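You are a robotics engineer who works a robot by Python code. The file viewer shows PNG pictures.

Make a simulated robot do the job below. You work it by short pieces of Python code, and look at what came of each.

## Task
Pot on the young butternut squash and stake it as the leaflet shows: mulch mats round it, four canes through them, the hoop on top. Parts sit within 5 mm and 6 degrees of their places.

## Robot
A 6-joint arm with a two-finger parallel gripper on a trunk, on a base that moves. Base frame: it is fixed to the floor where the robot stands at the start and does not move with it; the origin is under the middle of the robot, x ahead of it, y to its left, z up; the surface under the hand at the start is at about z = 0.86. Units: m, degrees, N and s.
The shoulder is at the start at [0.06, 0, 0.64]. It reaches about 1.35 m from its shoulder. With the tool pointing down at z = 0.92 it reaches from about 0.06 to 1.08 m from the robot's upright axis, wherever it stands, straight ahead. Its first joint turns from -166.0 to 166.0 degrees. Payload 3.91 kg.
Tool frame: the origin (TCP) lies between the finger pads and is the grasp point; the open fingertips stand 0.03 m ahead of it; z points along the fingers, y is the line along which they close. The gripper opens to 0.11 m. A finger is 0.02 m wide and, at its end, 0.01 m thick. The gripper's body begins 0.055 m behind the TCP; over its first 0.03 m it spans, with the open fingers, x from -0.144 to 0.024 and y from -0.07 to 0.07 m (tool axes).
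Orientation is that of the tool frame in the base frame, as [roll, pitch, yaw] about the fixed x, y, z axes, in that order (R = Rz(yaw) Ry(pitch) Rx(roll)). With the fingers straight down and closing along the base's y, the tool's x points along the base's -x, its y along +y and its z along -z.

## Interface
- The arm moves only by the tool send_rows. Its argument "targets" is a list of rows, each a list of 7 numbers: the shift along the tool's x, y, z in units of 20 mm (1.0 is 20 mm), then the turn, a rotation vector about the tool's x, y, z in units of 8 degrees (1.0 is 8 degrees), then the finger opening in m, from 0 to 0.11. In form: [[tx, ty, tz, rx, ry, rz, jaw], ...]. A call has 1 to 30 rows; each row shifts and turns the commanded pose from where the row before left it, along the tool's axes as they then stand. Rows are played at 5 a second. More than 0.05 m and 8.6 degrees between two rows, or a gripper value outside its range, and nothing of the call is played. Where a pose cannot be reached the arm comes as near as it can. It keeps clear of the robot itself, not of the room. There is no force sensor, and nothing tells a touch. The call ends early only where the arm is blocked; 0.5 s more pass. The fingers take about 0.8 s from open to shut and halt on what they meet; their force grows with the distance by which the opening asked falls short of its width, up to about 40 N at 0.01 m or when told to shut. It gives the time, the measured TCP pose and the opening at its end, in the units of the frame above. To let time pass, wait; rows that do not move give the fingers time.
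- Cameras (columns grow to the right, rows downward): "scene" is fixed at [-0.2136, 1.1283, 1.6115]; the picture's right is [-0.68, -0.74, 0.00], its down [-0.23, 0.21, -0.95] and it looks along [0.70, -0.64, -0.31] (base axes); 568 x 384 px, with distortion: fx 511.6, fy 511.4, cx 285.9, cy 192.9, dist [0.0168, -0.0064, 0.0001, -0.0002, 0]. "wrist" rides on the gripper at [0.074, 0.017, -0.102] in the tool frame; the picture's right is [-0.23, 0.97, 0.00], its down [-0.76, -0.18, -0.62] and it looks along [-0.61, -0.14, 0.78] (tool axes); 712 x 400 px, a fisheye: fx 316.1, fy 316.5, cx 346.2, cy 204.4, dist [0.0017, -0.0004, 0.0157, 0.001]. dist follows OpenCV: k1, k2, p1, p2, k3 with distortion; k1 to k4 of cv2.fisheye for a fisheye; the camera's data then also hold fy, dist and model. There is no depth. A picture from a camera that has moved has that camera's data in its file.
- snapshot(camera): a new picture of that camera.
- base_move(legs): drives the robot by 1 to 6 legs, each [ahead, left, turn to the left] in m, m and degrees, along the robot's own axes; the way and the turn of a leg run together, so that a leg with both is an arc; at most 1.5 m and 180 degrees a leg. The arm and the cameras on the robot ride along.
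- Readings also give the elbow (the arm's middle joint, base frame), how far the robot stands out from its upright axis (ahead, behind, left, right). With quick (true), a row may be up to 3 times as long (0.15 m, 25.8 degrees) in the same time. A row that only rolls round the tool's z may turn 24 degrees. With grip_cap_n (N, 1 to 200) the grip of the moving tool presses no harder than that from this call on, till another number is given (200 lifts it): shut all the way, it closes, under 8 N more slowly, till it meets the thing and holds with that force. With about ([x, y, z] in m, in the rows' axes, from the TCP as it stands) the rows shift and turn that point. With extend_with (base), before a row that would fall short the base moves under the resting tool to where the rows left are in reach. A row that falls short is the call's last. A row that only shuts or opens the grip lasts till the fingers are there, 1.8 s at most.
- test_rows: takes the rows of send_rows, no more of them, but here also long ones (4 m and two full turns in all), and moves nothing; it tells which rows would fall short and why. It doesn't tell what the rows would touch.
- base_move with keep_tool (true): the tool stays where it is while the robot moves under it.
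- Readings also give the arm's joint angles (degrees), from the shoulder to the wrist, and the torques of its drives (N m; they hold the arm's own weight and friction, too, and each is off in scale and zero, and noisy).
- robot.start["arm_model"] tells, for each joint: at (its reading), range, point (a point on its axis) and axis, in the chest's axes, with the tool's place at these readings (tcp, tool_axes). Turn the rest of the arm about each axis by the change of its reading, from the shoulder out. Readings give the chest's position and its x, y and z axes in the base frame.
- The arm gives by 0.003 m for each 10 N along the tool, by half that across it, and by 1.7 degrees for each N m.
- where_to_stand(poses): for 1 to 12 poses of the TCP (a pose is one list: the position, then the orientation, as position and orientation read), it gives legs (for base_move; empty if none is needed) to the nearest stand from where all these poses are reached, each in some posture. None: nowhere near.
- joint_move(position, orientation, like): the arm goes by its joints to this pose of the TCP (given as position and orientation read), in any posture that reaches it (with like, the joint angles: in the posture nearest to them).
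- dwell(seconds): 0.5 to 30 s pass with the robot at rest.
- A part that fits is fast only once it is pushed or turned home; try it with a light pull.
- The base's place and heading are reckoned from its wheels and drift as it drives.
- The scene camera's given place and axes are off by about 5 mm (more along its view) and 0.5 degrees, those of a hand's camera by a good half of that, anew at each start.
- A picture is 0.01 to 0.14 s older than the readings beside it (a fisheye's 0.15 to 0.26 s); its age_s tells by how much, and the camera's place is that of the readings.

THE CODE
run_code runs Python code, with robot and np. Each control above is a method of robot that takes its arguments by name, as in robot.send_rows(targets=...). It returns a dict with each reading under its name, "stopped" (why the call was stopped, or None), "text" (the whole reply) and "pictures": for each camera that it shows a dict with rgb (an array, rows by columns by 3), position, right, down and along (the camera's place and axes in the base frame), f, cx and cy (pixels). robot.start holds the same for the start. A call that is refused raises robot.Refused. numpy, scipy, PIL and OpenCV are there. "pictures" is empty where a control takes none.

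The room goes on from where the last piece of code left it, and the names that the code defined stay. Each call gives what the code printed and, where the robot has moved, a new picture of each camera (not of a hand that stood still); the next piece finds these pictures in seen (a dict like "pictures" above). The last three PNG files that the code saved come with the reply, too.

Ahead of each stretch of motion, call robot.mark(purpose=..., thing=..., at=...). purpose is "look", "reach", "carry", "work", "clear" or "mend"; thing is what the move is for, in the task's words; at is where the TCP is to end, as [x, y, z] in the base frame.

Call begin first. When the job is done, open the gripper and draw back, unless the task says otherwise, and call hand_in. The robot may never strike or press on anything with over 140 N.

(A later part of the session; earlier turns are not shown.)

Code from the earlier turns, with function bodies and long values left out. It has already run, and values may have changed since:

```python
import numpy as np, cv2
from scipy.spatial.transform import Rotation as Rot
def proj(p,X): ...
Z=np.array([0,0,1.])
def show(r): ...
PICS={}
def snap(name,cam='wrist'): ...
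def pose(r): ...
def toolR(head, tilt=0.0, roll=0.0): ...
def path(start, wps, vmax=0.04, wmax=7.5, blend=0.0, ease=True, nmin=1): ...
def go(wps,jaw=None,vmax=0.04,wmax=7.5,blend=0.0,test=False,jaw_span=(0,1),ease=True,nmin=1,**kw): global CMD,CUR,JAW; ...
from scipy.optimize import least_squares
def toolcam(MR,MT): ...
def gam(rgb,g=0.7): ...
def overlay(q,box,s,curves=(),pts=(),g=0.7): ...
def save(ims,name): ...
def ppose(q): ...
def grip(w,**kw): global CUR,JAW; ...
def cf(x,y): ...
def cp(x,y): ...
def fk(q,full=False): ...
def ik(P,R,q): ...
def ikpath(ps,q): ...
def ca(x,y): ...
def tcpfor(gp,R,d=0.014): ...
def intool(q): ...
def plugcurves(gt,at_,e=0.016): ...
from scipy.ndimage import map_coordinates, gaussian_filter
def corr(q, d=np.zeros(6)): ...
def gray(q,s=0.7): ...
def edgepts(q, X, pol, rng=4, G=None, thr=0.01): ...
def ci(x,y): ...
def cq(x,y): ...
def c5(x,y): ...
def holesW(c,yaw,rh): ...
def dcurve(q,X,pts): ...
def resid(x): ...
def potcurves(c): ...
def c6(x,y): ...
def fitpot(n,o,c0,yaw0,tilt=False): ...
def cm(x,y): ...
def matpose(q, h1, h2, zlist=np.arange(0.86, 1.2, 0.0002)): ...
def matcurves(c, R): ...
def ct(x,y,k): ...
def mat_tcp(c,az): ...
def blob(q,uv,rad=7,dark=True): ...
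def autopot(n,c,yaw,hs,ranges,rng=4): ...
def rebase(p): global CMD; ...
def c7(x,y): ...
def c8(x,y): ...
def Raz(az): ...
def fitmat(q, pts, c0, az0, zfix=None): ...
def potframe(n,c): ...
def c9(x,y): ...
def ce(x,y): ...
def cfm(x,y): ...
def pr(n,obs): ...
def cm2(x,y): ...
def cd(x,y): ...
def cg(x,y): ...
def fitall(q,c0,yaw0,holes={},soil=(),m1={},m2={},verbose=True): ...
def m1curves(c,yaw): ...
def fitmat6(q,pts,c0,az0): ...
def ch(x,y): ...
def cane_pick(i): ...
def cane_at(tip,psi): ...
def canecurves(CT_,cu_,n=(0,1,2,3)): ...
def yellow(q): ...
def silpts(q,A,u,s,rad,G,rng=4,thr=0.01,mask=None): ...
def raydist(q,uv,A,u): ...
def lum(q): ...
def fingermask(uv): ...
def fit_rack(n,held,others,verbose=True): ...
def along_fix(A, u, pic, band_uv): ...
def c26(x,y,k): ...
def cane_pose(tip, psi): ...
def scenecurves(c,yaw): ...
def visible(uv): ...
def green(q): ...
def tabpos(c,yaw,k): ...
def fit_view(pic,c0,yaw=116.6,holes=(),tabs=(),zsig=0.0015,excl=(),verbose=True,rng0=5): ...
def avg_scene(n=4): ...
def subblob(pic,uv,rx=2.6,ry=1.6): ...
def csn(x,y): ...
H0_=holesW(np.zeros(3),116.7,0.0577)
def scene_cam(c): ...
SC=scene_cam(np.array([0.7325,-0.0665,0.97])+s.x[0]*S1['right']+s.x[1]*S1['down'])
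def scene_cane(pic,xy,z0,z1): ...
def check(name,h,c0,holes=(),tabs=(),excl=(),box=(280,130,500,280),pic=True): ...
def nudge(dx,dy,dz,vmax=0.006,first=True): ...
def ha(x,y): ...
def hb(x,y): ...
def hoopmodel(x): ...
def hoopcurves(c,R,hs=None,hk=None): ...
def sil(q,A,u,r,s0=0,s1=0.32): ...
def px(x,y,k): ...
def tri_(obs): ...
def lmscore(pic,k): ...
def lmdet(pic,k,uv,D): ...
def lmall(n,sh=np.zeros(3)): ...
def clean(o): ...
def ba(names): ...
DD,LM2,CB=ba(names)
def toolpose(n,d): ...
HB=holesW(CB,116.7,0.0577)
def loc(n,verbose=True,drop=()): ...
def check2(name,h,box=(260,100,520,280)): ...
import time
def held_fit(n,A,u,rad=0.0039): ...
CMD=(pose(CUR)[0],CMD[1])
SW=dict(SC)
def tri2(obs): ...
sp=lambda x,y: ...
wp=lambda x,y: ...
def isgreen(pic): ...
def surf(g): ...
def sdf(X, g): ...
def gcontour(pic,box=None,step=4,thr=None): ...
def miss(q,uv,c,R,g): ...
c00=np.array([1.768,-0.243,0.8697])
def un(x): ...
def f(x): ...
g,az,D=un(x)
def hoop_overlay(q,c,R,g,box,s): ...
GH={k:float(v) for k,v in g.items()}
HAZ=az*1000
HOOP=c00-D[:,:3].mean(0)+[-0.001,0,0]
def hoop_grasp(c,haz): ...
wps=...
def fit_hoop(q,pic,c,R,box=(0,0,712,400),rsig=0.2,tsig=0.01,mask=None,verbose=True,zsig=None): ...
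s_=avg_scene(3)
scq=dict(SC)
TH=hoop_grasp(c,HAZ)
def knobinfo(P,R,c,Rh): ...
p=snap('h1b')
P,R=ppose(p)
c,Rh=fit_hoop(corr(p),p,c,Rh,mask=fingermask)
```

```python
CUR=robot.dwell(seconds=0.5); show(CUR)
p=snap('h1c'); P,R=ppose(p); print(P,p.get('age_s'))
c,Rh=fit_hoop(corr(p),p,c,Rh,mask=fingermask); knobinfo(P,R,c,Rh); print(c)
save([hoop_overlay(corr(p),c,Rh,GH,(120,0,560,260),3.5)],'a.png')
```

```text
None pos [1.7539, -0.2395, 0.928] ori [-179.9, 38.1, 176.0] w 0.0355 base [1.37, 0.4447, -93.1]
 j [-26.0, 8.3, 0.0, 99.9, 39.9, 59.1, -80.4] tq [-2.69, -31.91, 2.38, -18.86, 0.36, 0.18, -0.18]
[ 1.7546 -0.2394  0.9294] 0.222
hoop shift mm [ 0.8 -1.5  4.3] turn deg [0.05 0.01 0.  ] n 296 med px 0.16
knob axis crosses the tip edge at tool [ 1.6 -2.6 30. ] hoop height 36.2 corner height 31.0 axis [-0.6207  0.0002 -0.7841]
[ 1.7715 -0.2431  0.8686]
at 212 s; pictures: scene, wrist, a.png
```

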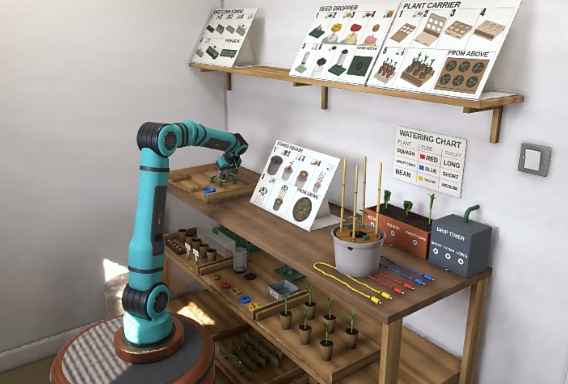

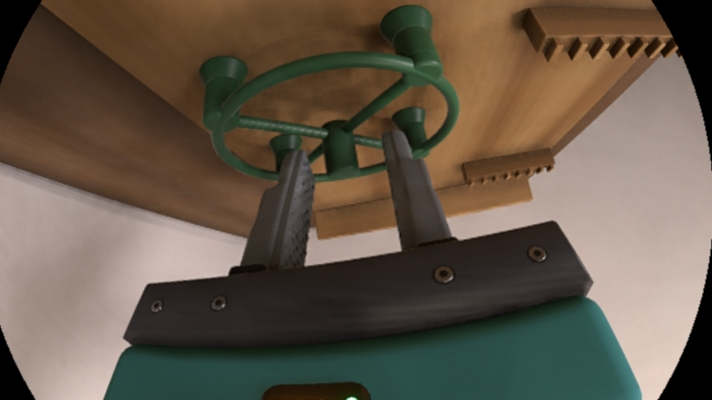

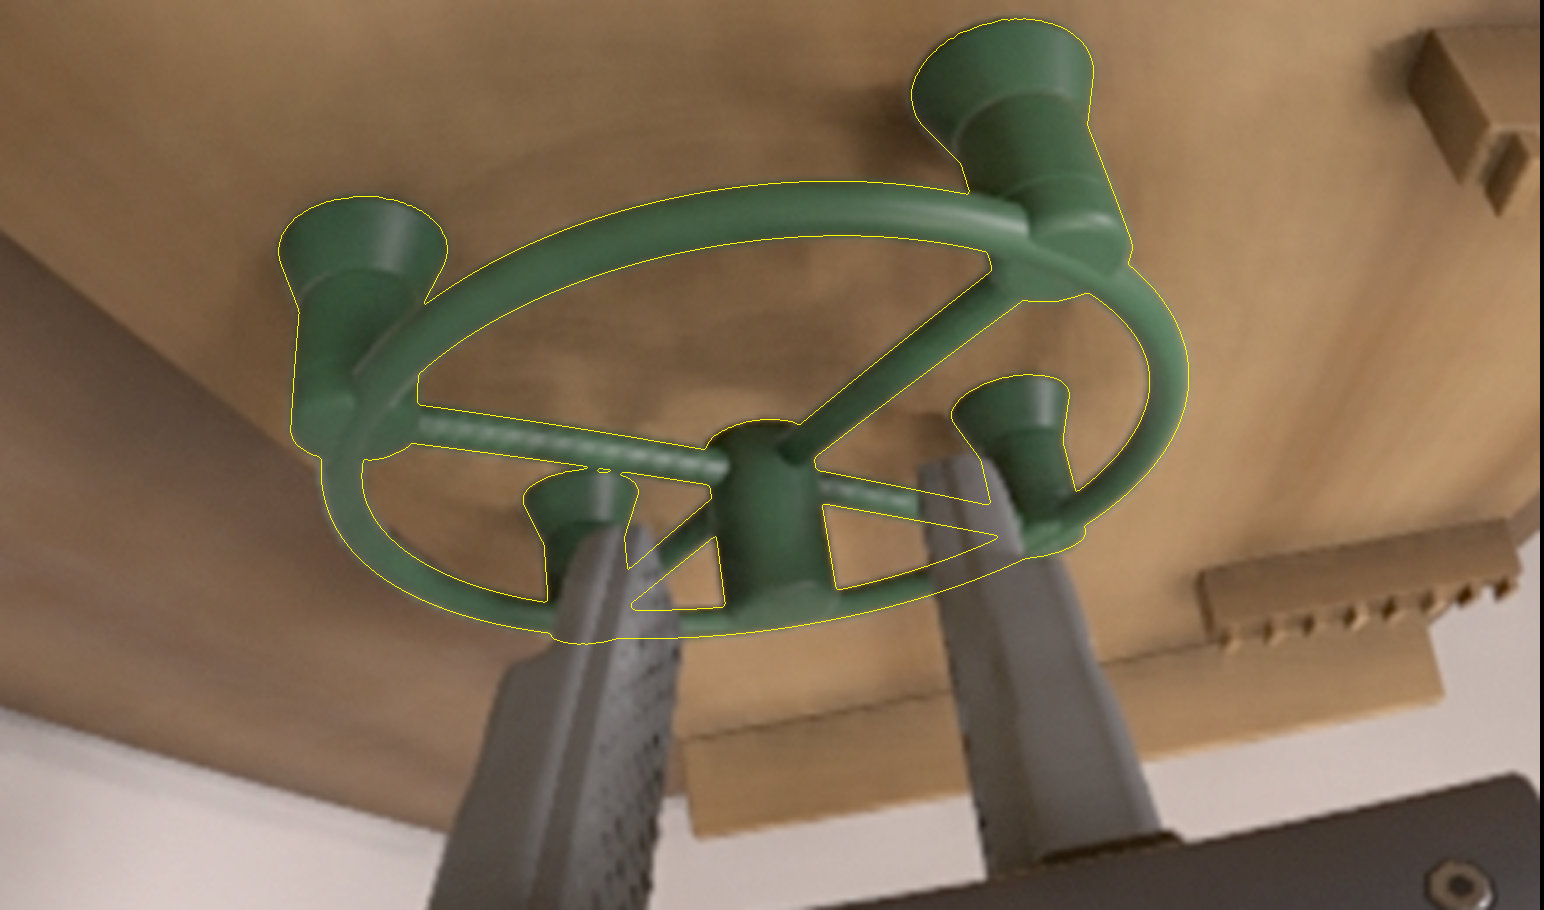

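```python
nudge(2.8,-2.6,-3.5,first=False)
grip(0.0,grip_cap_n=200)
p=snap('h2'); P,R=ppose(p); print(P,p.get('age_s'))
c,Rh=fit_hoop(corr(p),p,c,Rh,mask=fingermask,rsig=2); knobinfo(P,R,c,Rh); print(c,Rh[:,2])
save([hoop_overlay(corr(p),c,Rh,GH,(120,0,560,260),3.5)],'a.png')
```

```text
None pos [1.7545, -0.2425, 0.9242] ori [-179.9, 38.1, 176.0] w 0.0355 base [1.37, 0.4447, -93.1]
 j [-26.1, 8.7, 0.0, 99.9, 40.0, 58.9, -80.7] tq [-3.45, -33.13, 1.94, -18.55, 0.33, 0.04, -0.19]
 n 3 err mm [-2.1977  2.3159 -0.5783] deg [-0.0854 -0.0944 -0.2461]
 moved [ 0.6 -3.  -3.8] dj [-0.1  0.4  0.   0.   0.1 -0.2 -0.3]
None pos [1.7546, -0.2429, 0.9239] ori [-180.0, 38.1, 176.0] w 0.0141 base [1.37, 0.4447, -93.1]
 j [-26.1, 8.7, 0.0, 99.9, 40.0, 58.9, -80.6] tq [-3.4, -31.46, 2.55, -18.15, 0.13, 0.13, -0.29]
[ 1.7556 -0.2426  0.9244] 0.234
hoop shift mm [-0.9 -0.4 -0.3] turn deg [ 0.1   0.11 -0.12] n 310 med px 0.16
knob axis crosses the tip edge at tool [ 4.2  0.1 30. ] hoop height 29.9 corner height 26.4 axis [-0.6201  0.0008 -0.7846]
[ 1.7706 -0.2435  0.8682] [0.0047 0.0007 1.    ]
at 213 s; pictures: scene, wrist, a.png
```

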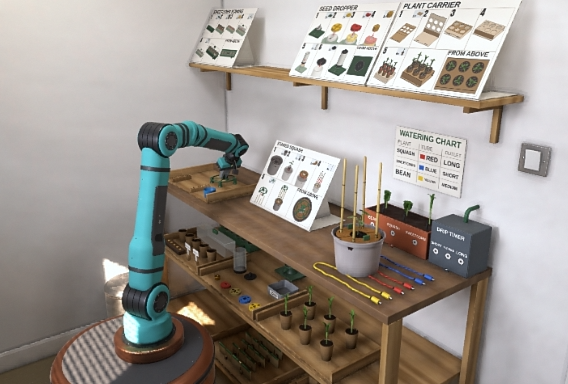

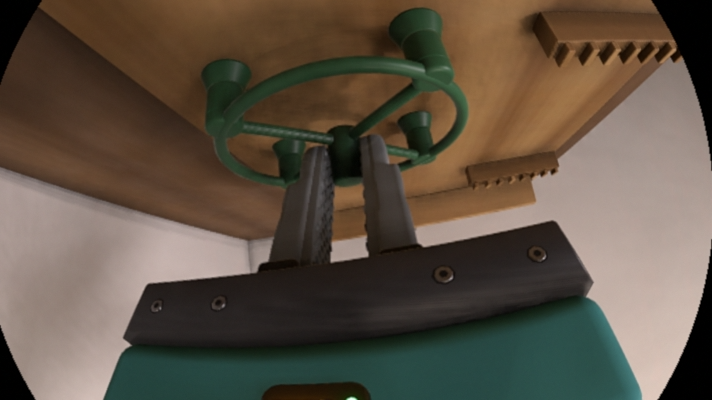

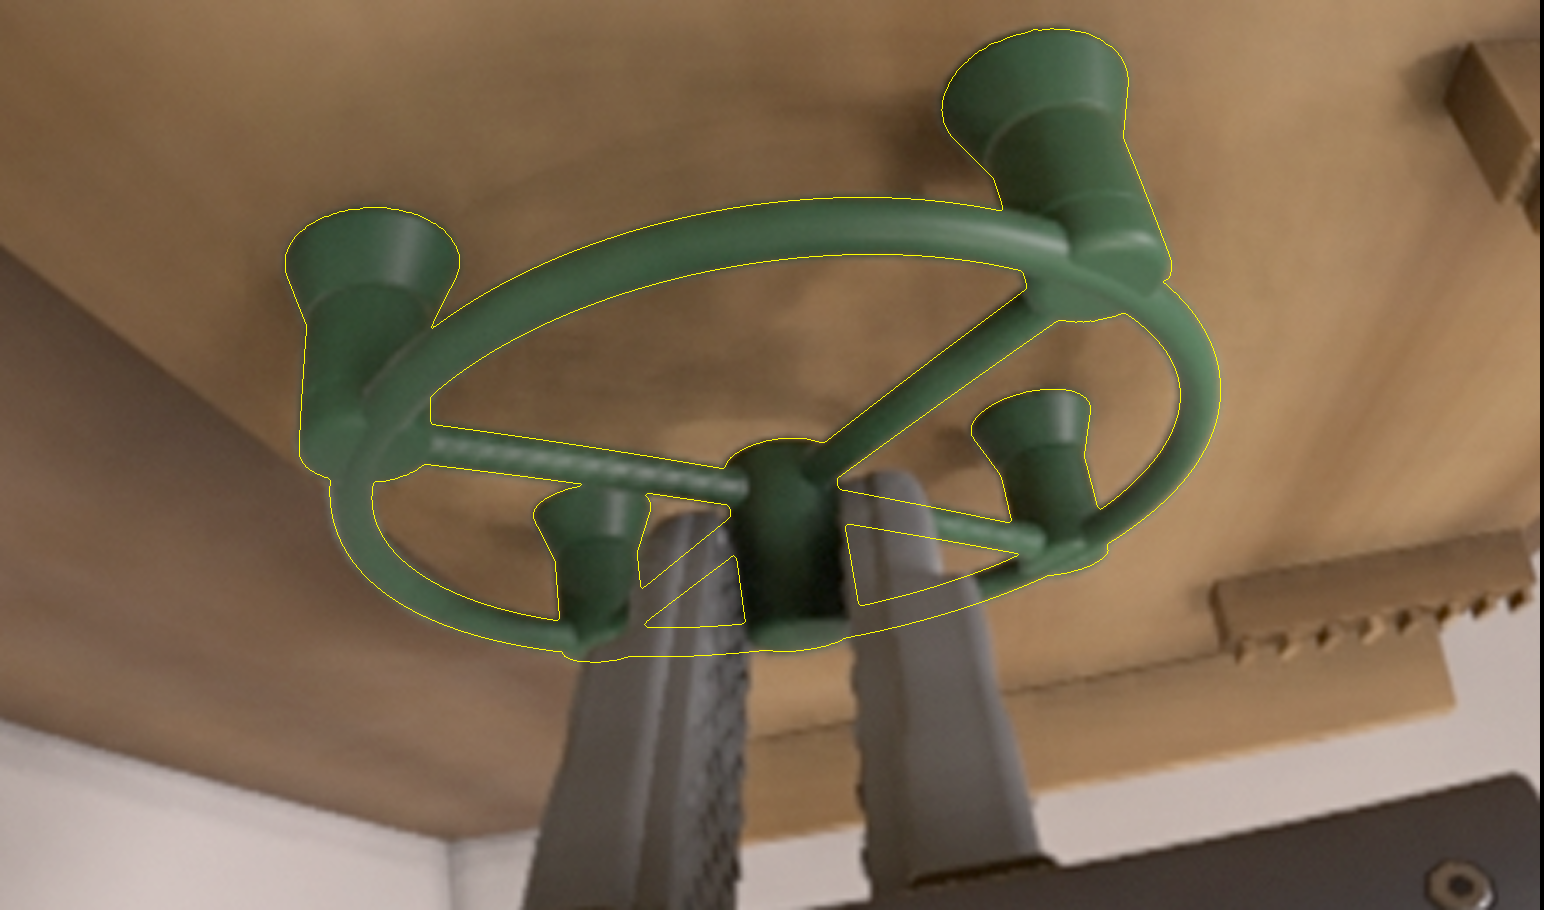

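```python
HC_T=R.T@(c-P); HR_T=R.T@Rh; print(HC_T)
def hoop_pose(c,az):
    Rt=Raz(az)@HR_T.T; return np.array(c)-Rt@HC_T,Rt
CMD=(pose(CUR)[0],CMD[1]); P0,R0=CMD
ZT=CB[2]+0.2555
wps=[(P0+[0,0,0.06],R0),hoop_pose([1.62,-0.12,1.08],HAZ-12),hoop_pose([1.30,-0.04,1.21],HAZ-48),hoop_pose([0.92,-0.04,1.27],36),hoop_pose([0.77,-0.063,1.268],28),hoop_pose([CB[0]+0.002,CB[1],ZT+0.018],26.7)]
ps=path(CMD,wps,0.049,7.5,1.3); print(len(ps))
print(np.round(np.array([np.r_[P_+R_@HC_T,P_+R_@[-0.144,-0.07,-0.055],P_+R_@[0.1,0,-0.102]] for P_,R_ in ps]),3))
print(np.round(ikpath(ps,CUR['joint angles'])[::4],1))
go(wps,vmax=0.049,blend=1.3,test=True);
```

```text
[0.0228 0.0001 0.0535]
28
[[ 1.77  -0.244  0.868  1.829 -0.318  1.056  1.613 -0.233  0.943]
 [ 1.77  -0.244  0.889  1.829 -0.318  1.078  1.613 -0.233  0.964]
 [ 1.76  -0.236  0.922  1.819 -0.311  1.11   1.604 -0.223  0.997]
 [ 1.74  -0.219  0.957  1.796 -0.296  1.145  1.584 -0.202  1.032]
 [ 1.712 -0.196  0.987  1.765 -0.275  1.175  1.556 -0.173  1.062]
 [ 1.683 -0.172  1.016  1.732 -0.253  1.205  1.528 -0.142  1.091]
 [ 1.653 -0.148  1.046  1.699 -0.231  1.234  1.501 -0.112  1.12 ]
 [ 1.62  -0.127  1.072  1.662 -0.213  1.261  1.47  -0.084  1.146]
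 [ 1.582 -0.112  1.094  1.618 -0.199  1.283  1.435 -0.057  1.169]
 [ 1.54  -0.1    1.113  1.567 -0.191  1.301  1.397 -0.034  1.187]
 [ 1.496 -0.089  1.131  1.516 -0.182  1.319  1.36  -0.011  1.205]
 [ 1.452 -0.078  1.148  1.464 -0.172  1.337  1.323  0.011  1.223]
 [ 1.408 -0.067  1.166  1.412 -0.162  1.355  1.287  0.033  1.24 ]
 [ 1.364 -0.056  1.184  1.36  -0.151  1.373  1.253  0.054  1.258]
 [ 1.32  -0.047  1.2    1.307 -0.141  1.389  1.218  0.073  1.274]
 [ 1.273 -0.042  1.213  1.251 -0.134  1.401  1.184  0.087  1.287]
 [ 1.225 -0.041  1.222  1.194 -0.13   1.41   1.149  0.097  1.296]
 [ 1.176 -0.041  1.23   1.135 -0.127  1.418  1.115  0.104  1.304]
 [ 1.127 -0.041  1.237  1.077 -0.122  1.426  1.082  0.109  1.312]
 [ 1.078 -0.041  1.245  1.02  -0.116  1.434  1.049  0.113  1.319]
 [ 1.028 -0.041  1.253  0.963 -0.11   1.441  1.016  0.116  1.327]
 [ 0.979 -0.041  1.261  0.907 -0.102  1.449  0.984  0.116  1.335]
 [ 0.93  -0.042  1.266  0.853 -0.097  1.455  0.949  0.114  1.34 ]
 [ 0.882 -0.046  1.269  0.801 -0.096  1.457  0.911  0.108  1.343]
 [ 0.834 -0.053  1.269  0.75  -0.098  1.457  0.871  0.099  1.343]
 [ 0.787 -0.06   1.264  0.702 -0.102  1.452  0.83   0.091  1.338]
 [ 0.75  -0.065  1.256  0.664 -0.104  1.444  0.798  0.085  1.33 ]
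 [ 0.732 -0.067  1.244  0.645 -0.105  1.433  0.781  0.082  1.318]]
[[-26.    9.1   0.   99.6  39.9  59.  -80.8   0. ]
 [-23.2   0.2   0.   97.6  36.2  66.5 -71.6   0. ]
 [-13.4 -12.9   0.   99.   33.6  75.  -62.9   0. ]
 [  7.6 -19.5   0.   96.3  33.1  83.4 -59.    0. ]
 [ 31.9 -17.6   0.   88.8  33.8  89.6 -58.1   0. ]
 [ 47.7  -8.7   0.   77.9  30.7  87.  -50.3   0. ]
 [ 55.9   5.2   0.   61.3  26.3  85.  -40.9   0. ]]
27 rows
every row is in reach
at 213 s; pictures: scene, wrist
```

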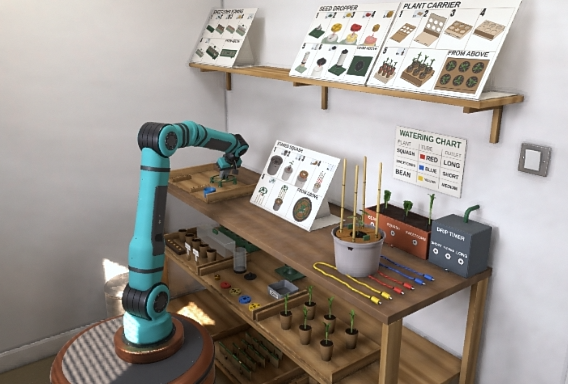

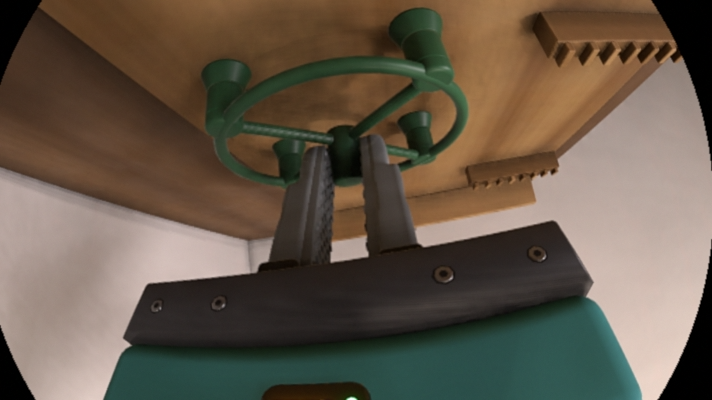

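```python
robot.mark(purpose='carry',thing='hoop',at=list(map(float,wps[-1][0])))
go(wps,vmax=0.049,blend=1.3)
CUR=robot.dwell(seconds=0.5)
p=snap('h3'); P,R=ppose(p); print(P)
c,Rh=fit_hoop(corr(p),p,P+R@HC_T,R@HR_T,mask=fingermask,rsig=2,box=(180,0,500,200)); knobinfo(P,R,c,Rh); print(c,Rh[:,2],np.degrees(np.arctan2(Rh[1,0],Rh[0,0])))
s_=avg_scene(3); scq=dict(SC); scq['rgb']=s_['rgb']; PICS['h3_s']=scq
save([hoop_overlay(corr(p),c,Rh,GH,(150,0,500,220),3.5),overlay(scq,(330,130,400,210),8,g=0.8)],'a.png')
```

```text
None pos [0.7381, -0.0476, 1.3034] ori [-179.9, 38.4, 71.7] w 0.0139 base [1.37, 0.4447, -93.1]
 j [59.2, 13.1, 0.0, 53.6, 25.7, 83.9, -39.9] tq [-3.3, -34.58, 2.05, -16.6, 0.34, -0.63, -0.24]
 n 27 err mm [1.549  4.4543 3.0117] deg [-0.0365  0.1442  0.0079]
[ 0.7358 -0.0481  1.304 ]
hoop shift mm [-0.4  0.1 -0.2] turn deg [0.18 0.16 0.18] n 334 med px 0.44
knob axis crosses the tip edge at tool [ 4.2 -0.2 30. ] hoop height 30.2 corner height 26.6 axis [-0.6202  0.0049 -0.7844]
[ 0.7304 -0.0626  1.2477] [0.0083 0.0013 1.    ] 26.875842555672786
at 220 s; pictures: scene, wrist, a.png
```

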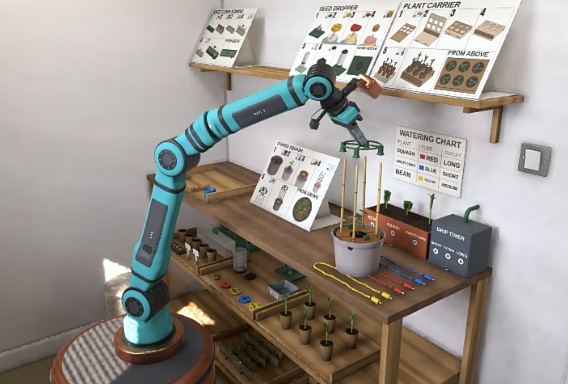

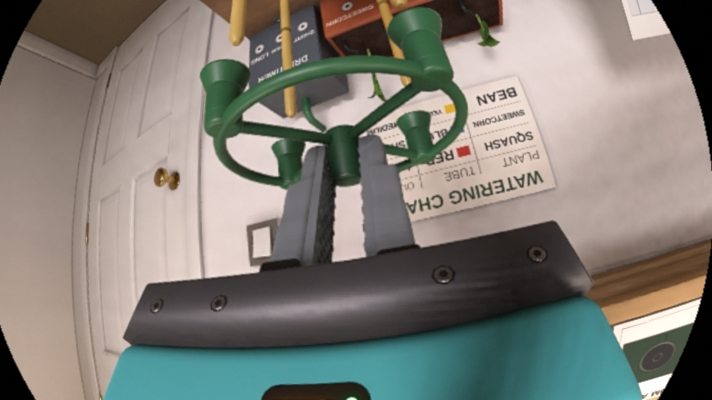

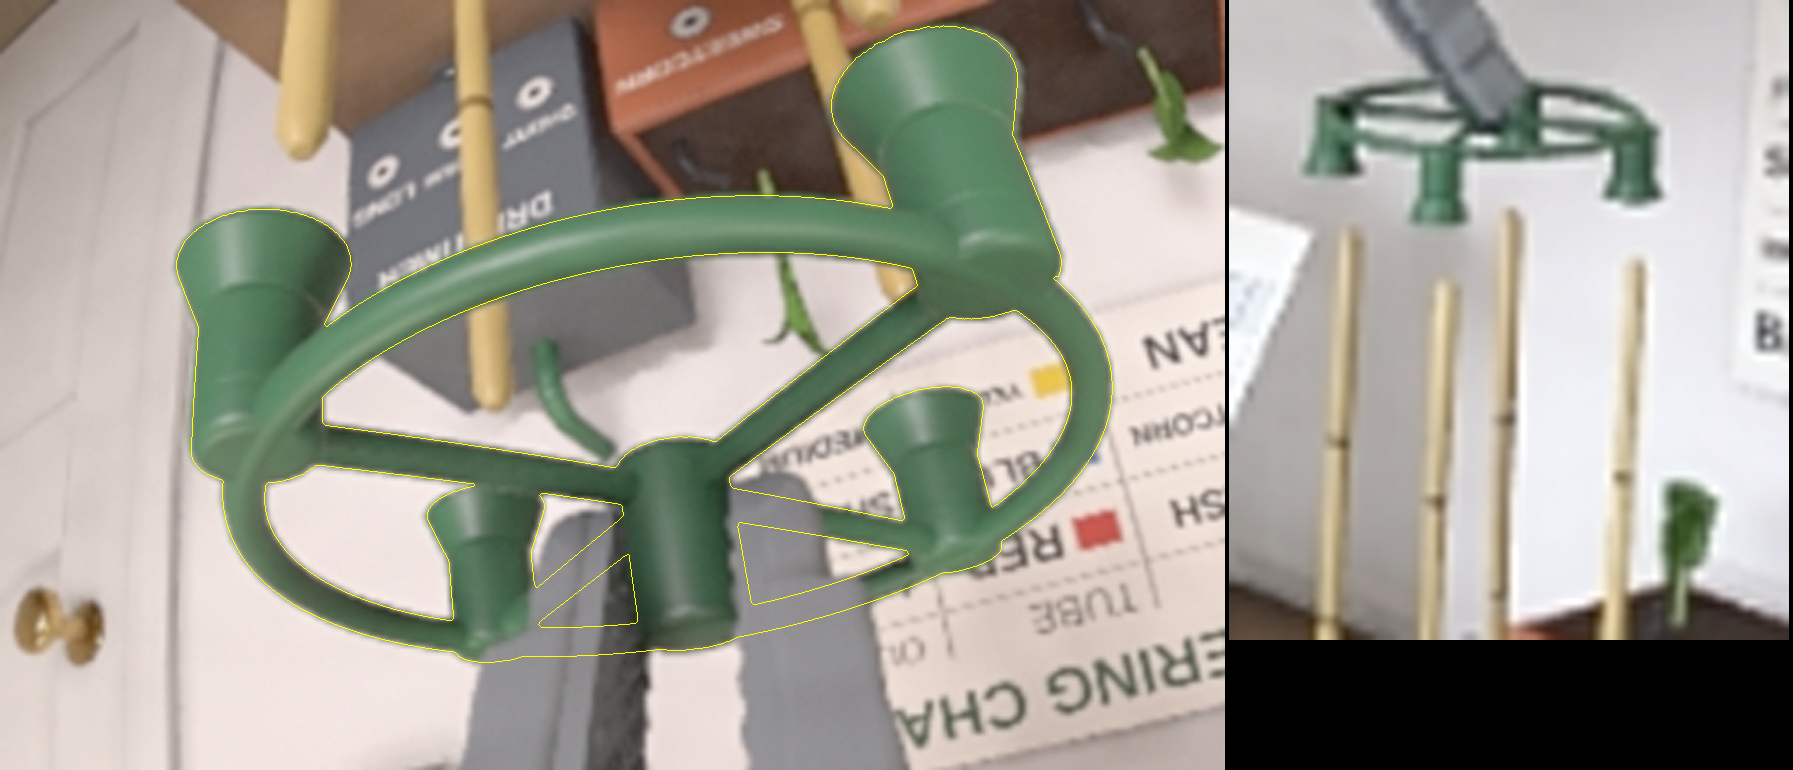

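```python
HC_T=R.T@(c-P); HR_T=R.T@Rh
im1=cv2.resize(gam(p['rgb'],0.8)[0:130,215:425],None,fx=6,fy=6,interpolation=cv2.INTER_CUBIC)
save([im1,overlay(scq,(335,137,390,172),10,g=0.9)],'a.png')
def sockets(c,Rh):
    S=np.array([c+Rh@(Raz(90*k)@[0.0577,0,0]) for k in range(4)]); return np.array([S[np.argmin(np.linalg.norm(S[:,:2]-HB[h][:2],axis=1))] for h in range(4)])
S=sockets(c,Rh); print(np.round(S,4)); print(np.round(proj(SW,S),2))
```

```text
[[ 0.7044 -0.0112  1.2479]
 [ 0.7819 -0.0366  1.2473]
 [ 0.7565 -0.1141  1.2476]
 [ 0.679  -0.0887  1.2482]]
[[355.07 156.89]
 [341.94 151.09]
 [364.99 148.7 ]
 [378.95 154.27]]
at 220 s; pictures: a.png
```

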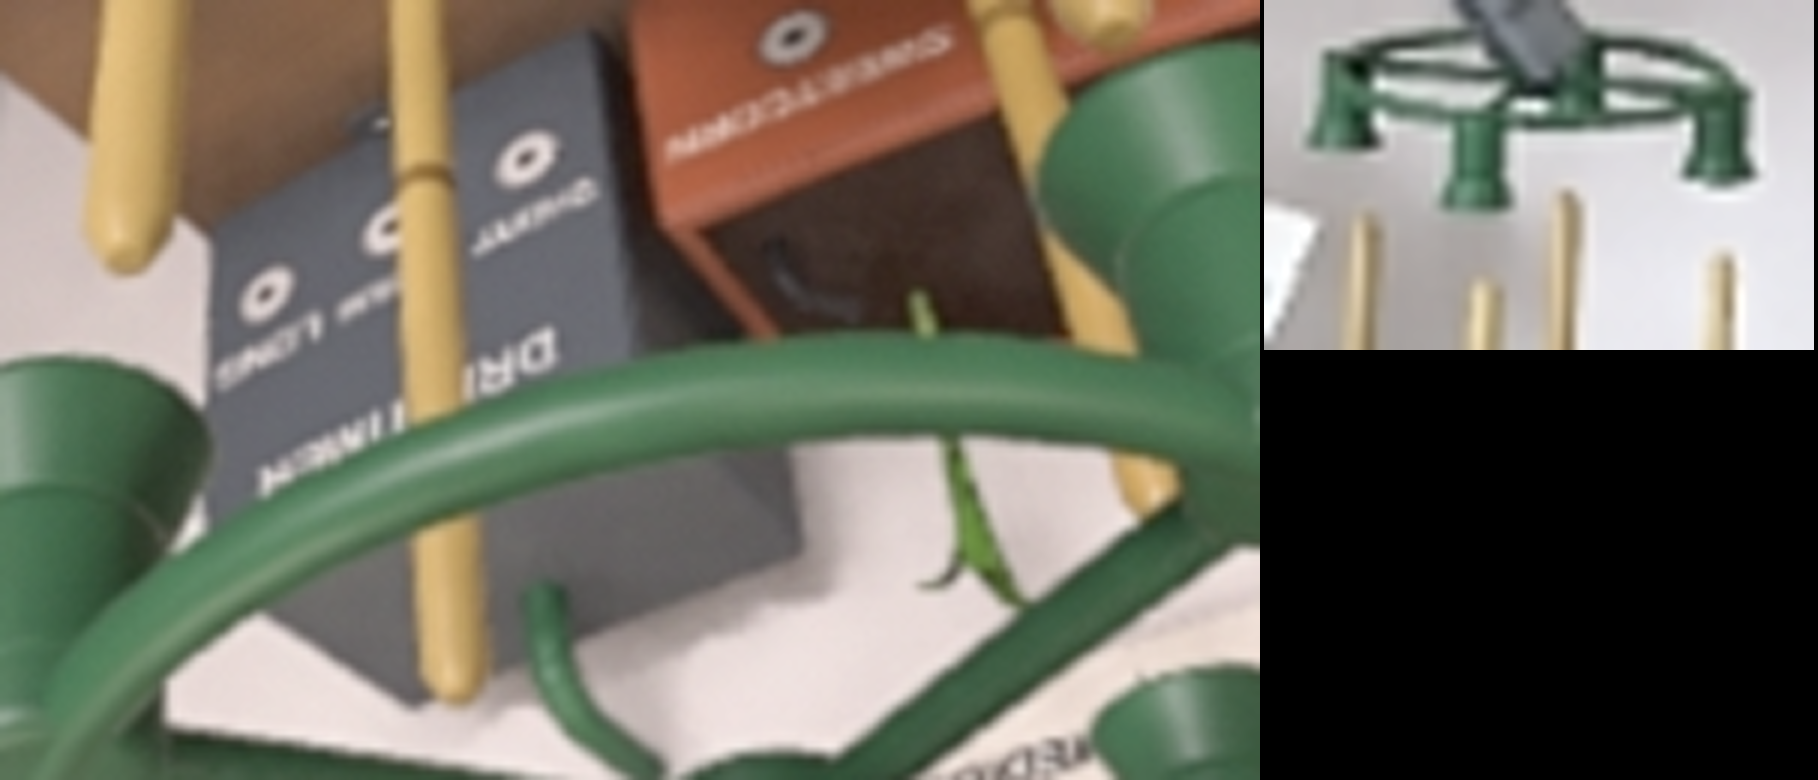

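```python
def scene_cols(sp_,S,ztop):
    # sideways offset (mm, to the picture's right) of each cane's upper part against the model, and of each socket
    a=sp_['rgb'].astype(float); Fy=(a[...,0]+a[...,1])/2-a[...,2]; Fg=a[...,1]-a[...,0]+0.25*(220-a[...,0]); out=[]
    for h in range(4):
        o=[]
        for F,zs,w in((Fy,np.linspace(ztop-0.04,ztop-0.008,10),3.0),(Fg,S[h,2]+np.array([0.002,0.005,0.008,0.011]),4.6)):
            uv=proj(SW,np.c_[np.tile(S[h,:2],(len(zs),1)),zs]); xs=[]
            for k in uv:
                x0=k[0]
                for it in range(4):
                    s=x0+np.arange(-w,w+.01,0.25); v=map_coordinates(F,[np.full(len(s),k[1]),s],order=1); v=np.clip(v-max(v.min(),0.25*v.max()),0,None); x0=(v*s).sum()/v.sum()
                xs.append(x0-k[0])
            o.append(np.median(xs)*((S[h]-SW['position'])@SW['along'])/511.6*1000)
        out.append(o)
    return np.array(out)
sc_=scene_cols(scq,S,1.226); print(np.round(sc_,1))
WU={0:(126,258),3:(458,692),2:(1157,513),1:(1112,33)}; WU={h:np.array([215+(x+.5)/6-.5,(y+.5)/6-.5]) for h,(x,y) in WU.items()}
bias=np.median(sc_[[0,1,3],1]); rgt=np.array(SW['right'])
def f(x):
    X=np.c_[S[:,:2]+x[:8].reshape(4,2),np.full(4,x[8])+x[9:13]]
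    return np.r_[((proj(corr(p),X)-np.array([WU[h] for h in range(4)]))/0.8).ravel(),((X-S)@rgt*1000-(sc_[:,0]-bias))/0.7,x[9:13]/0.0005]
s=least_squares(f,np.r_[np.zeros(8),1.226,np.zeros(4)],x_scale=1e-3); OFF=s.x[:8].reshape(4,2); print('top - socket mm',np.round(OFF*1000,1),'z',s.x[8],np.round(s.fun,1))
print('tops - holes',np.round((S[:,:2]+OFF-HB[:,:2])*1000,1))
from scipy.optimize import minimize
def worst(x): 
    return np.linalg.norm(OFF-x[:2]/1000-np.radians(x[2])*np.c_[-(S[:,1]-c[1]),S[:,0]-c[0]],axis=1)*1000
b=least_squares(lambda x:worst(x)**2,[0,0,0]).x; print('best shift',b,worst(b))
```

```text
[[5.3 1.8]
 [8.6 1.5]
 [0.2 1.2]
 [5.7 2.7]]
top - socket mm [[-0.  -5.2]
 [-2.9 -7.4]
 [ 2.   0.8]
 [ 0.4 -5.1]] z 1.2234583987018575 [-0.  -0.5  0.1 -0.7 -0.   0.6  0.   0.7  0.6  1.1 -0.5 -0.5  0.4  0.6 -0.5 -0.5]
tops - holes [[ 0.4 -1.3]
 [-2.4 -3.3]
 [ 2.7  4.9]
 [ 1.1 -1.3]]
best shift [-0.6353 -4.183   1.2575] [1.8203 4.6875 4.6779 0.5394]
at 220 s; pictures: none, as the robot has not moved
```

```python
def hoop_move(dx,dy,dz,rot=(0,0,0),vmax=0.008,lead=None):
    P,R=CMD; ch=P+R@HC_T; R2=Rot.from_rotvec(np.radians(rot)).as_matrix()@R; d=np.array([dx,dy,dz])/1000
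    w=[(ch+d-R2@HC_T,R2)]
    if lead: w=[(ch+d*[1,1,0]+[0,0,lead/1000]-R2@HC_T,R2)]+w
    p0=pose(CUR)[0]; r=go(w,vmax=vmax,blend=0.3); print(' moved',np.round((pose(r)[0]-p0)*1000,1)); return r
hoop_move(-0.6,-4.2,-19,rot=(0.2,-0.4,0.7))
CUR=robot.dwell(seconds=0.5)
def hoop_check(n,box=(180,0,500,200)):
    global c,Rh,S,p,scq
    p=snap(n); P,R=ppose(p)
    c,Rh=fit_hoop(corr(p),p,P+R@HC_T,R@HR_T,mask=fingermask,rsig=2,box=box); knobinfo(P,R,c,Rh); print(c,Rh[:,2],np.degrees(np.arctan2(Rh[1,0],Rh[0,0])))
    S=sockets(c,Rh); s_=avg_scene(3); scq=dict(SC); scq['rgb']=s_['rgb']; PICS[n+'_s']=scq
    print(np.round(scene_cols(scq,S,min(1.2235,S[:,2].min())),1).T)
    save([cv2.resize(gam(p['rgb'],0.8)[0:200,185:485],None,fx=4,fy=4,interpolation=cv2.INTER_CUBIC),overlay(scq,(333,137,393,192),10,g=0.9)],'a.png')
hoop_check('h4')
```

```text
None pos [0.7371, -0.0536, 1.284] ori [179.7, 37.9, 72.0] w 0.0139 base [1.37, 0.4447, -93.1]
 j [58.7, 12.6, 0.0, 56.2, 25.6, 82.7, -40.7] tq [-3.74, -34.8, 1.77, -16.62, 0.32, -0.73, -0.29]
 n 4 err mm [1.718  2.7921 2.5279] deg [ 0.1399  0.0904 -0.144 ]
 moved [ -0.8  -6.  -19.2]
hoop shift mm [0.1 0.1 0. ] turn deg [ 0.03 -0.09 -0.12] n 324 med px 0.41
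knob axis crosses the tip edge at tool [ 4.3 -0.1 30. ] hoop height 30.1 corner height 26.6 axis [-0.6214  0.0043 -0.7835]
[ 0.7336 -0.0672  1.2295] [-0.0017 -0.0096  1.    ] 27.30039035173435
[[4.3 7.5 0.1 5.2]
 [3.2 4.2 2.7 4.7]]
at 222 s; pictures: scene, wrist, a.png
```

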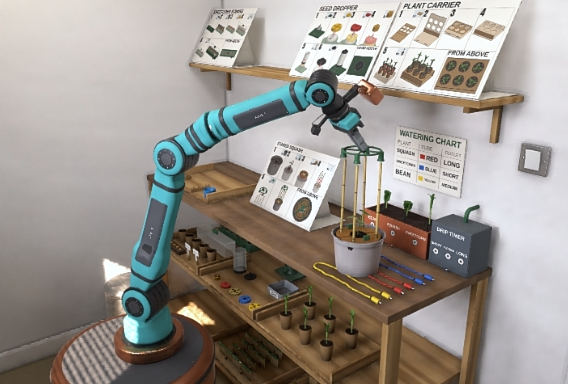

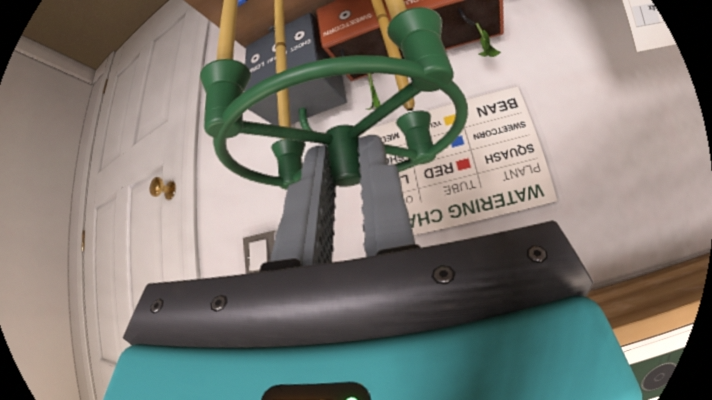

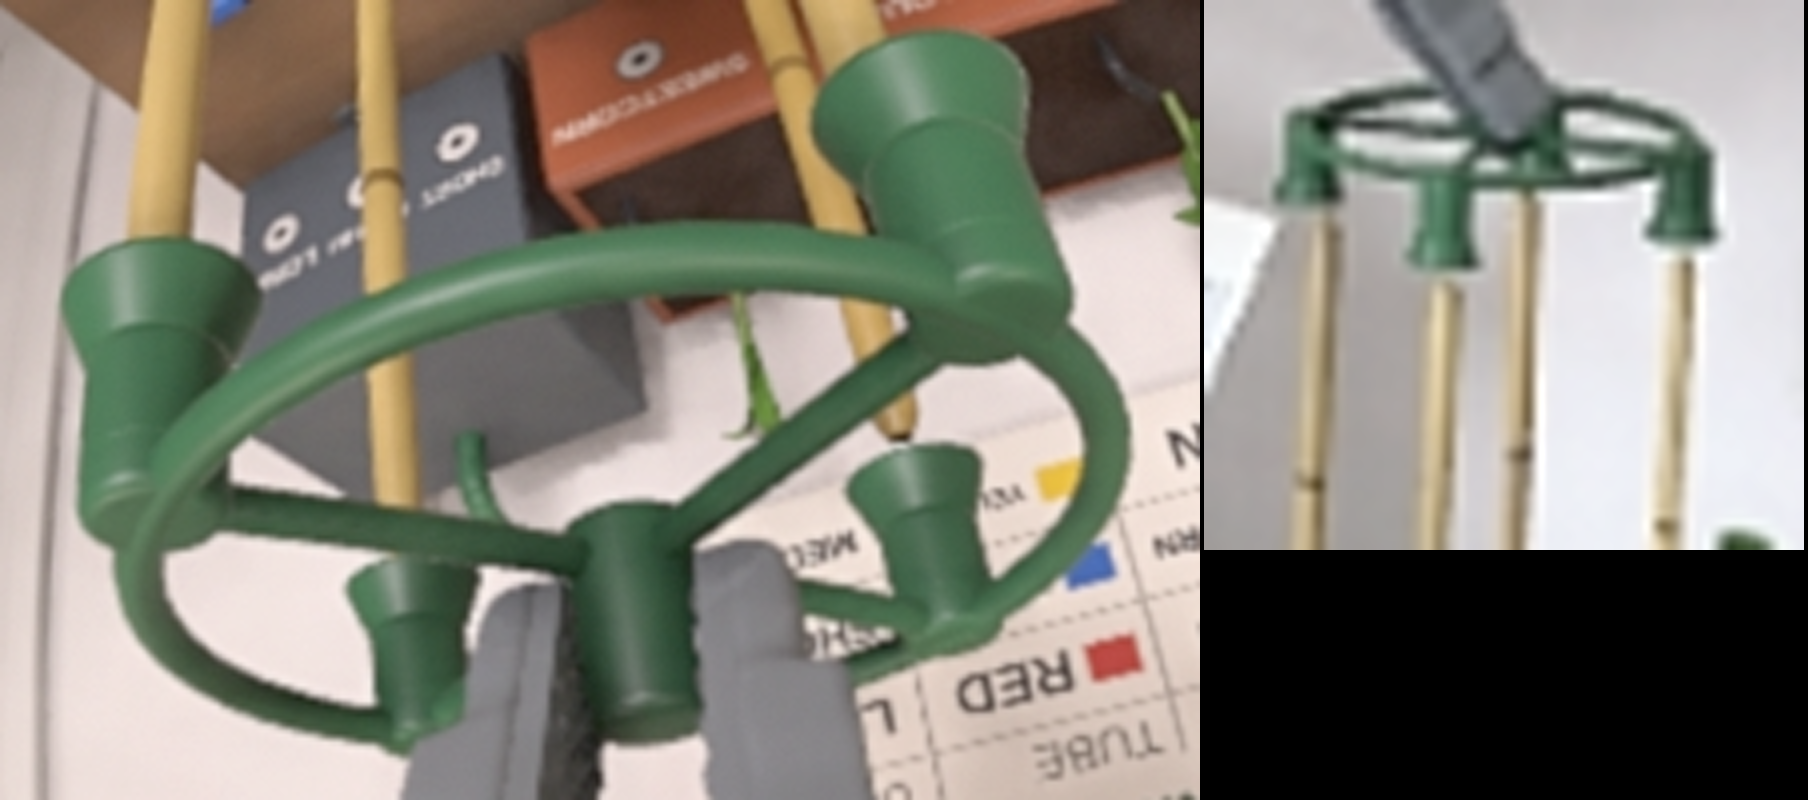

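```python
robot.mark(purpose='work',thing='hoop, onto the four canes',at=[0.737,-0.054,1.257])
hoop_move(-0.3,-0.2,-18,vmax=0.005)
CUR=robot.dwell(seconds=0.5); show(CUR)
hoop_check('h5')
```

```text
None pos [0.7375, -0.0518, 1.2677] ori [179.8, 37.9, 72.0] w 0.0139 base [1.37, 0.4447, -93.1]
 j [58.7, 11.6, 0.0, 59.5, 25.8, 80.6, -41.7] tq [-3.0, -34.31, 1.98, -17.7, 0.26, -0.77, -0.41]
 n 6 err mm [2.418  4.7921 4.2279] deg [ 0.1643  0.1654 -0.2055]
 moved [  0.3   1.4 -15.9]
None pos [0.7374, -0.0515, 1.2671] ori [179.7, 37.9, 72.0] w 0.0139 base [1.37, 0.4447, -93.1]
 j [58.7, 11.5, 0.0, 59.6, 25.8, 80.5, -41.8] tq [-3.68, -35.02, 3.1, -18.17, 0.31, -0.56, -0.23]
hoop shift mm [-0.   0.1  0. ] turn deg [-0.06 -0.05 -0.05] n 324 med px 0.45
knob axis crosses the tip edge at tool [ 4.3 -0.3 30. ] hoop height 30.1 corner height 26.6 axis [-0.6202  0.0036 -0.7845]
[ 0.7321 -0.0652  1.2123] [-0.0015 -0.0083  1.    ] 27.359667664497387
[[3.5 3.  2.2 4.6]
 [2.2 3.7 0.3 3.5]]
at 224 s; pictures: scene, wrist, a.png
```

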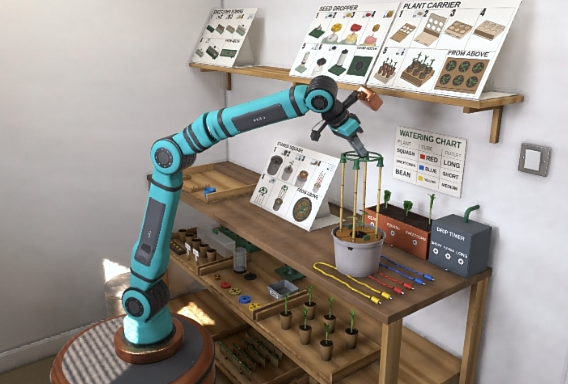

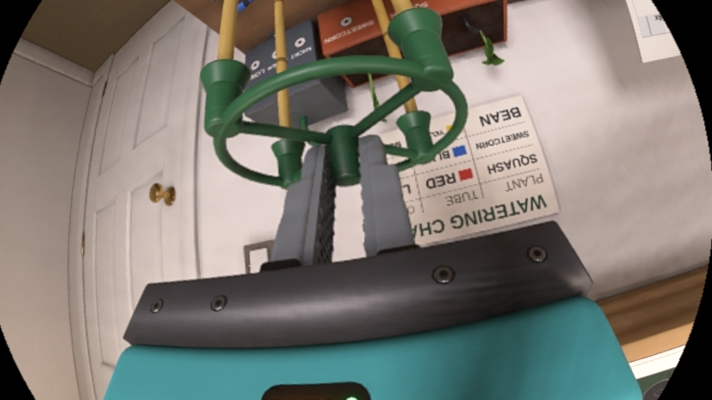

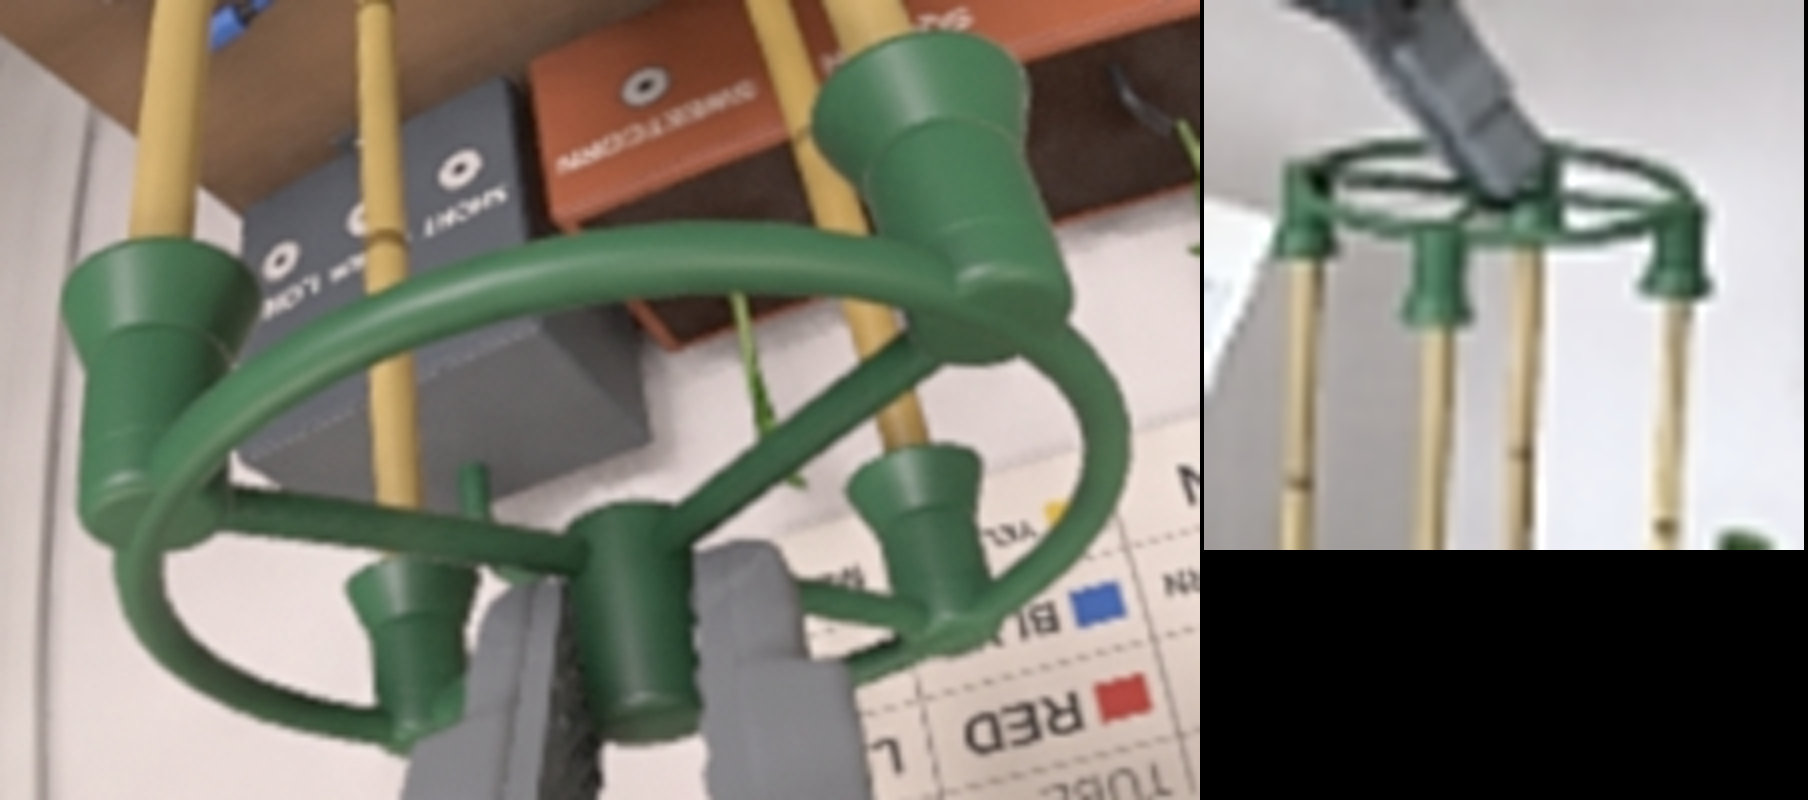

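```python
hoop_move(0,0,-13,vmax=0.004)
CUR=robot.dwell(seconds=0.5); show(CUR)
hoop_check('h6')
```

```text
None pos [0.738, -0.0509, 1.256] ori [179.8, 38.1, 72.0] w 0.0138 base [1.37, 0.4447, -93.1]
 j [58.8, 10.8, 0.0, 61.9, 26.1, 78.9, -42.5] tq [-2.77, -28.22, 2.7, -13.08, -0.2, 0.5, -0.33]
 n 5 err mm [2.918  5.6921 5.5279] deg [-0.0261  0.2269 -0.2059]
 moved [  0.6   0.6 -11.1]
None pos [0.7378, -0.0509, 1.256] ori [179.8, 38.1, 71.9] w 0.0138 base [1.37, 0.4447, -93.1]
 j [58.8, 10.9, 0.0, 61.8, 26.1, 79.0, -42.5] tq [-3.4, -27.66, 1.94, -12.89, -0.34, 0.49, -0.27]
hoop shift mm [0.3 0.1 0.1] turn deg [-0.12 -0.15 -0.05] n 320 med px 0.4
knob axis crosses the tip edge at tool [ 4.4 -0.1 30. ] hoop height 30.0 corner height 26.5 axis [-0.6206  0.0016 -0.7841]
[ 0.7333 -0.0644  1.2017] [-0.0015 -0.002   1.    ] 27.289390863999465
[[2.2 2.6 3.4 4.3]
 [2.5 2.9 1.7 3.8]]
at 226 s; pictures: scene, wrist, a.png
```

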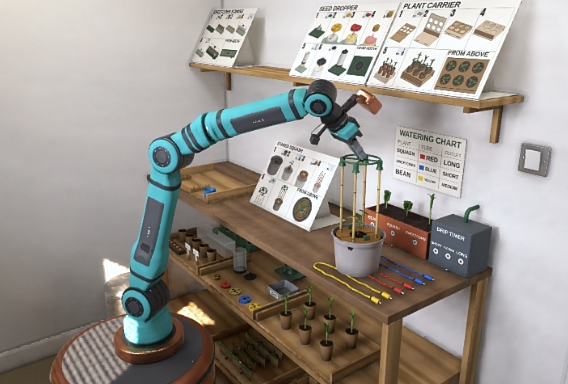

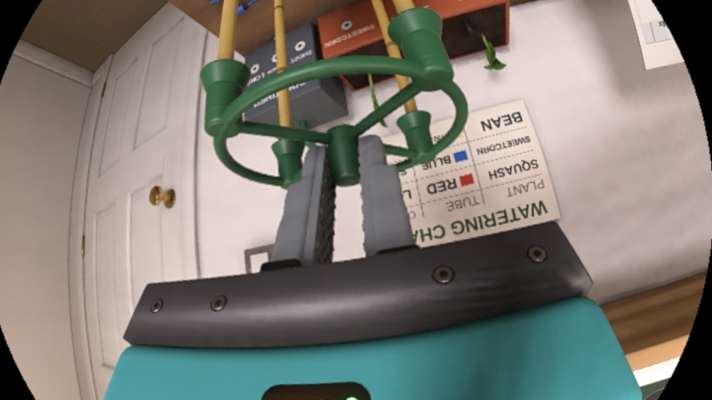

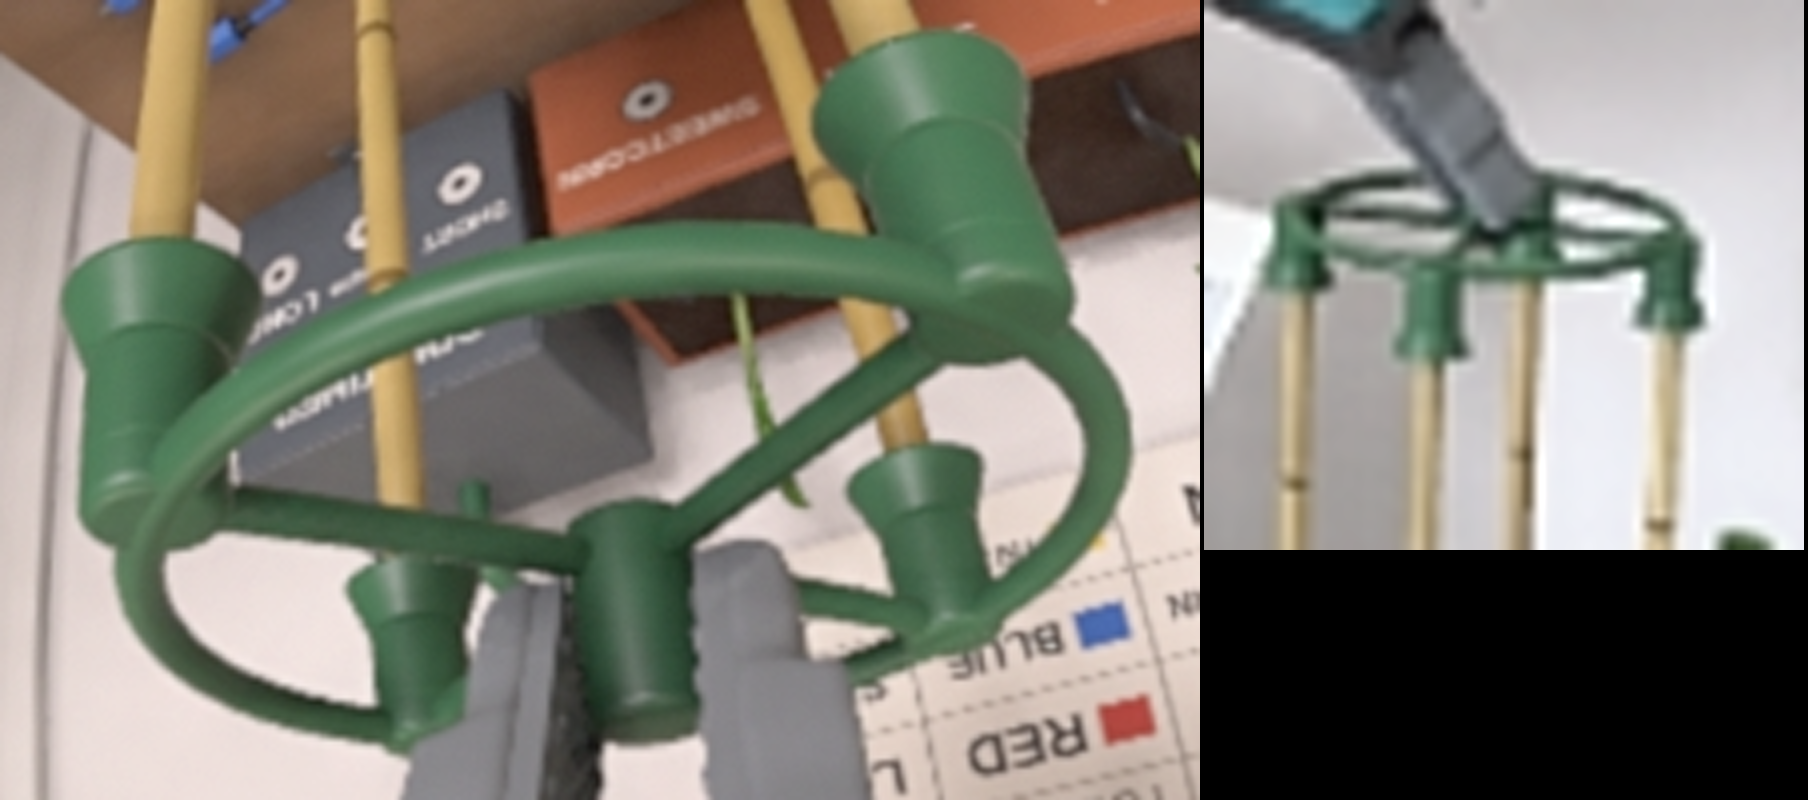

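```python
hoop_move(0,0,-6,vmax=0.003)
CUR=robot.dwell(seconds=0.5); show(CUR)
hoop_check('h7')
```

```text
None pos [0.7384, -0.0481, 1.2578] ori [179.8, 38.2, 71.9] w 0.0137 base [1.37, 0.4447, -93.1]
 j [58.9, 10.8, 0.0, 62.1, 26.2, 78.8, -42.6] tq [-3.21, -18.4, 1.81, -5.4, -1.07, 1.9, -0.4]
 n 4 err mm [ 3.318   8.4921 13.3279] deg [-0.121   0.2577 -0.3061]
 moved [0.6 2.8 1.8]
None pos [0.7381, -0.0482, 1.2578] ori [179.8, 38.4, 71.8] w 0.0137 base [1.37, 0.4447, -93.1]
 j [58.9, 10.8, 0.0, 62.0, 26.3, 78.7, -42.6] tq [-3.16, -17.35, 2.0, -5.17, -1.11, 2.02, -0.31]
hoop shift mm [0.2 0.1 0. ] turn deg [-0.03 -0.22 -0.16] n 319 med px 0.42
knob axis crosses the tip edge at tool [ 4.3 -0.1 30. ] hoop height 30.1 corner height 26.5 axis [-0.6221  0.0018 -0.7829]
[ 0.7344 -0.0644  1.2008] [-0.0014  0.0005  1.    ] 27.205727030497172
[[2.5 3.2 3.2 5. ]
 [2.6 3.1 1.6 4.1]]
at 227 s; pictures: scene, wrist, a.png
```

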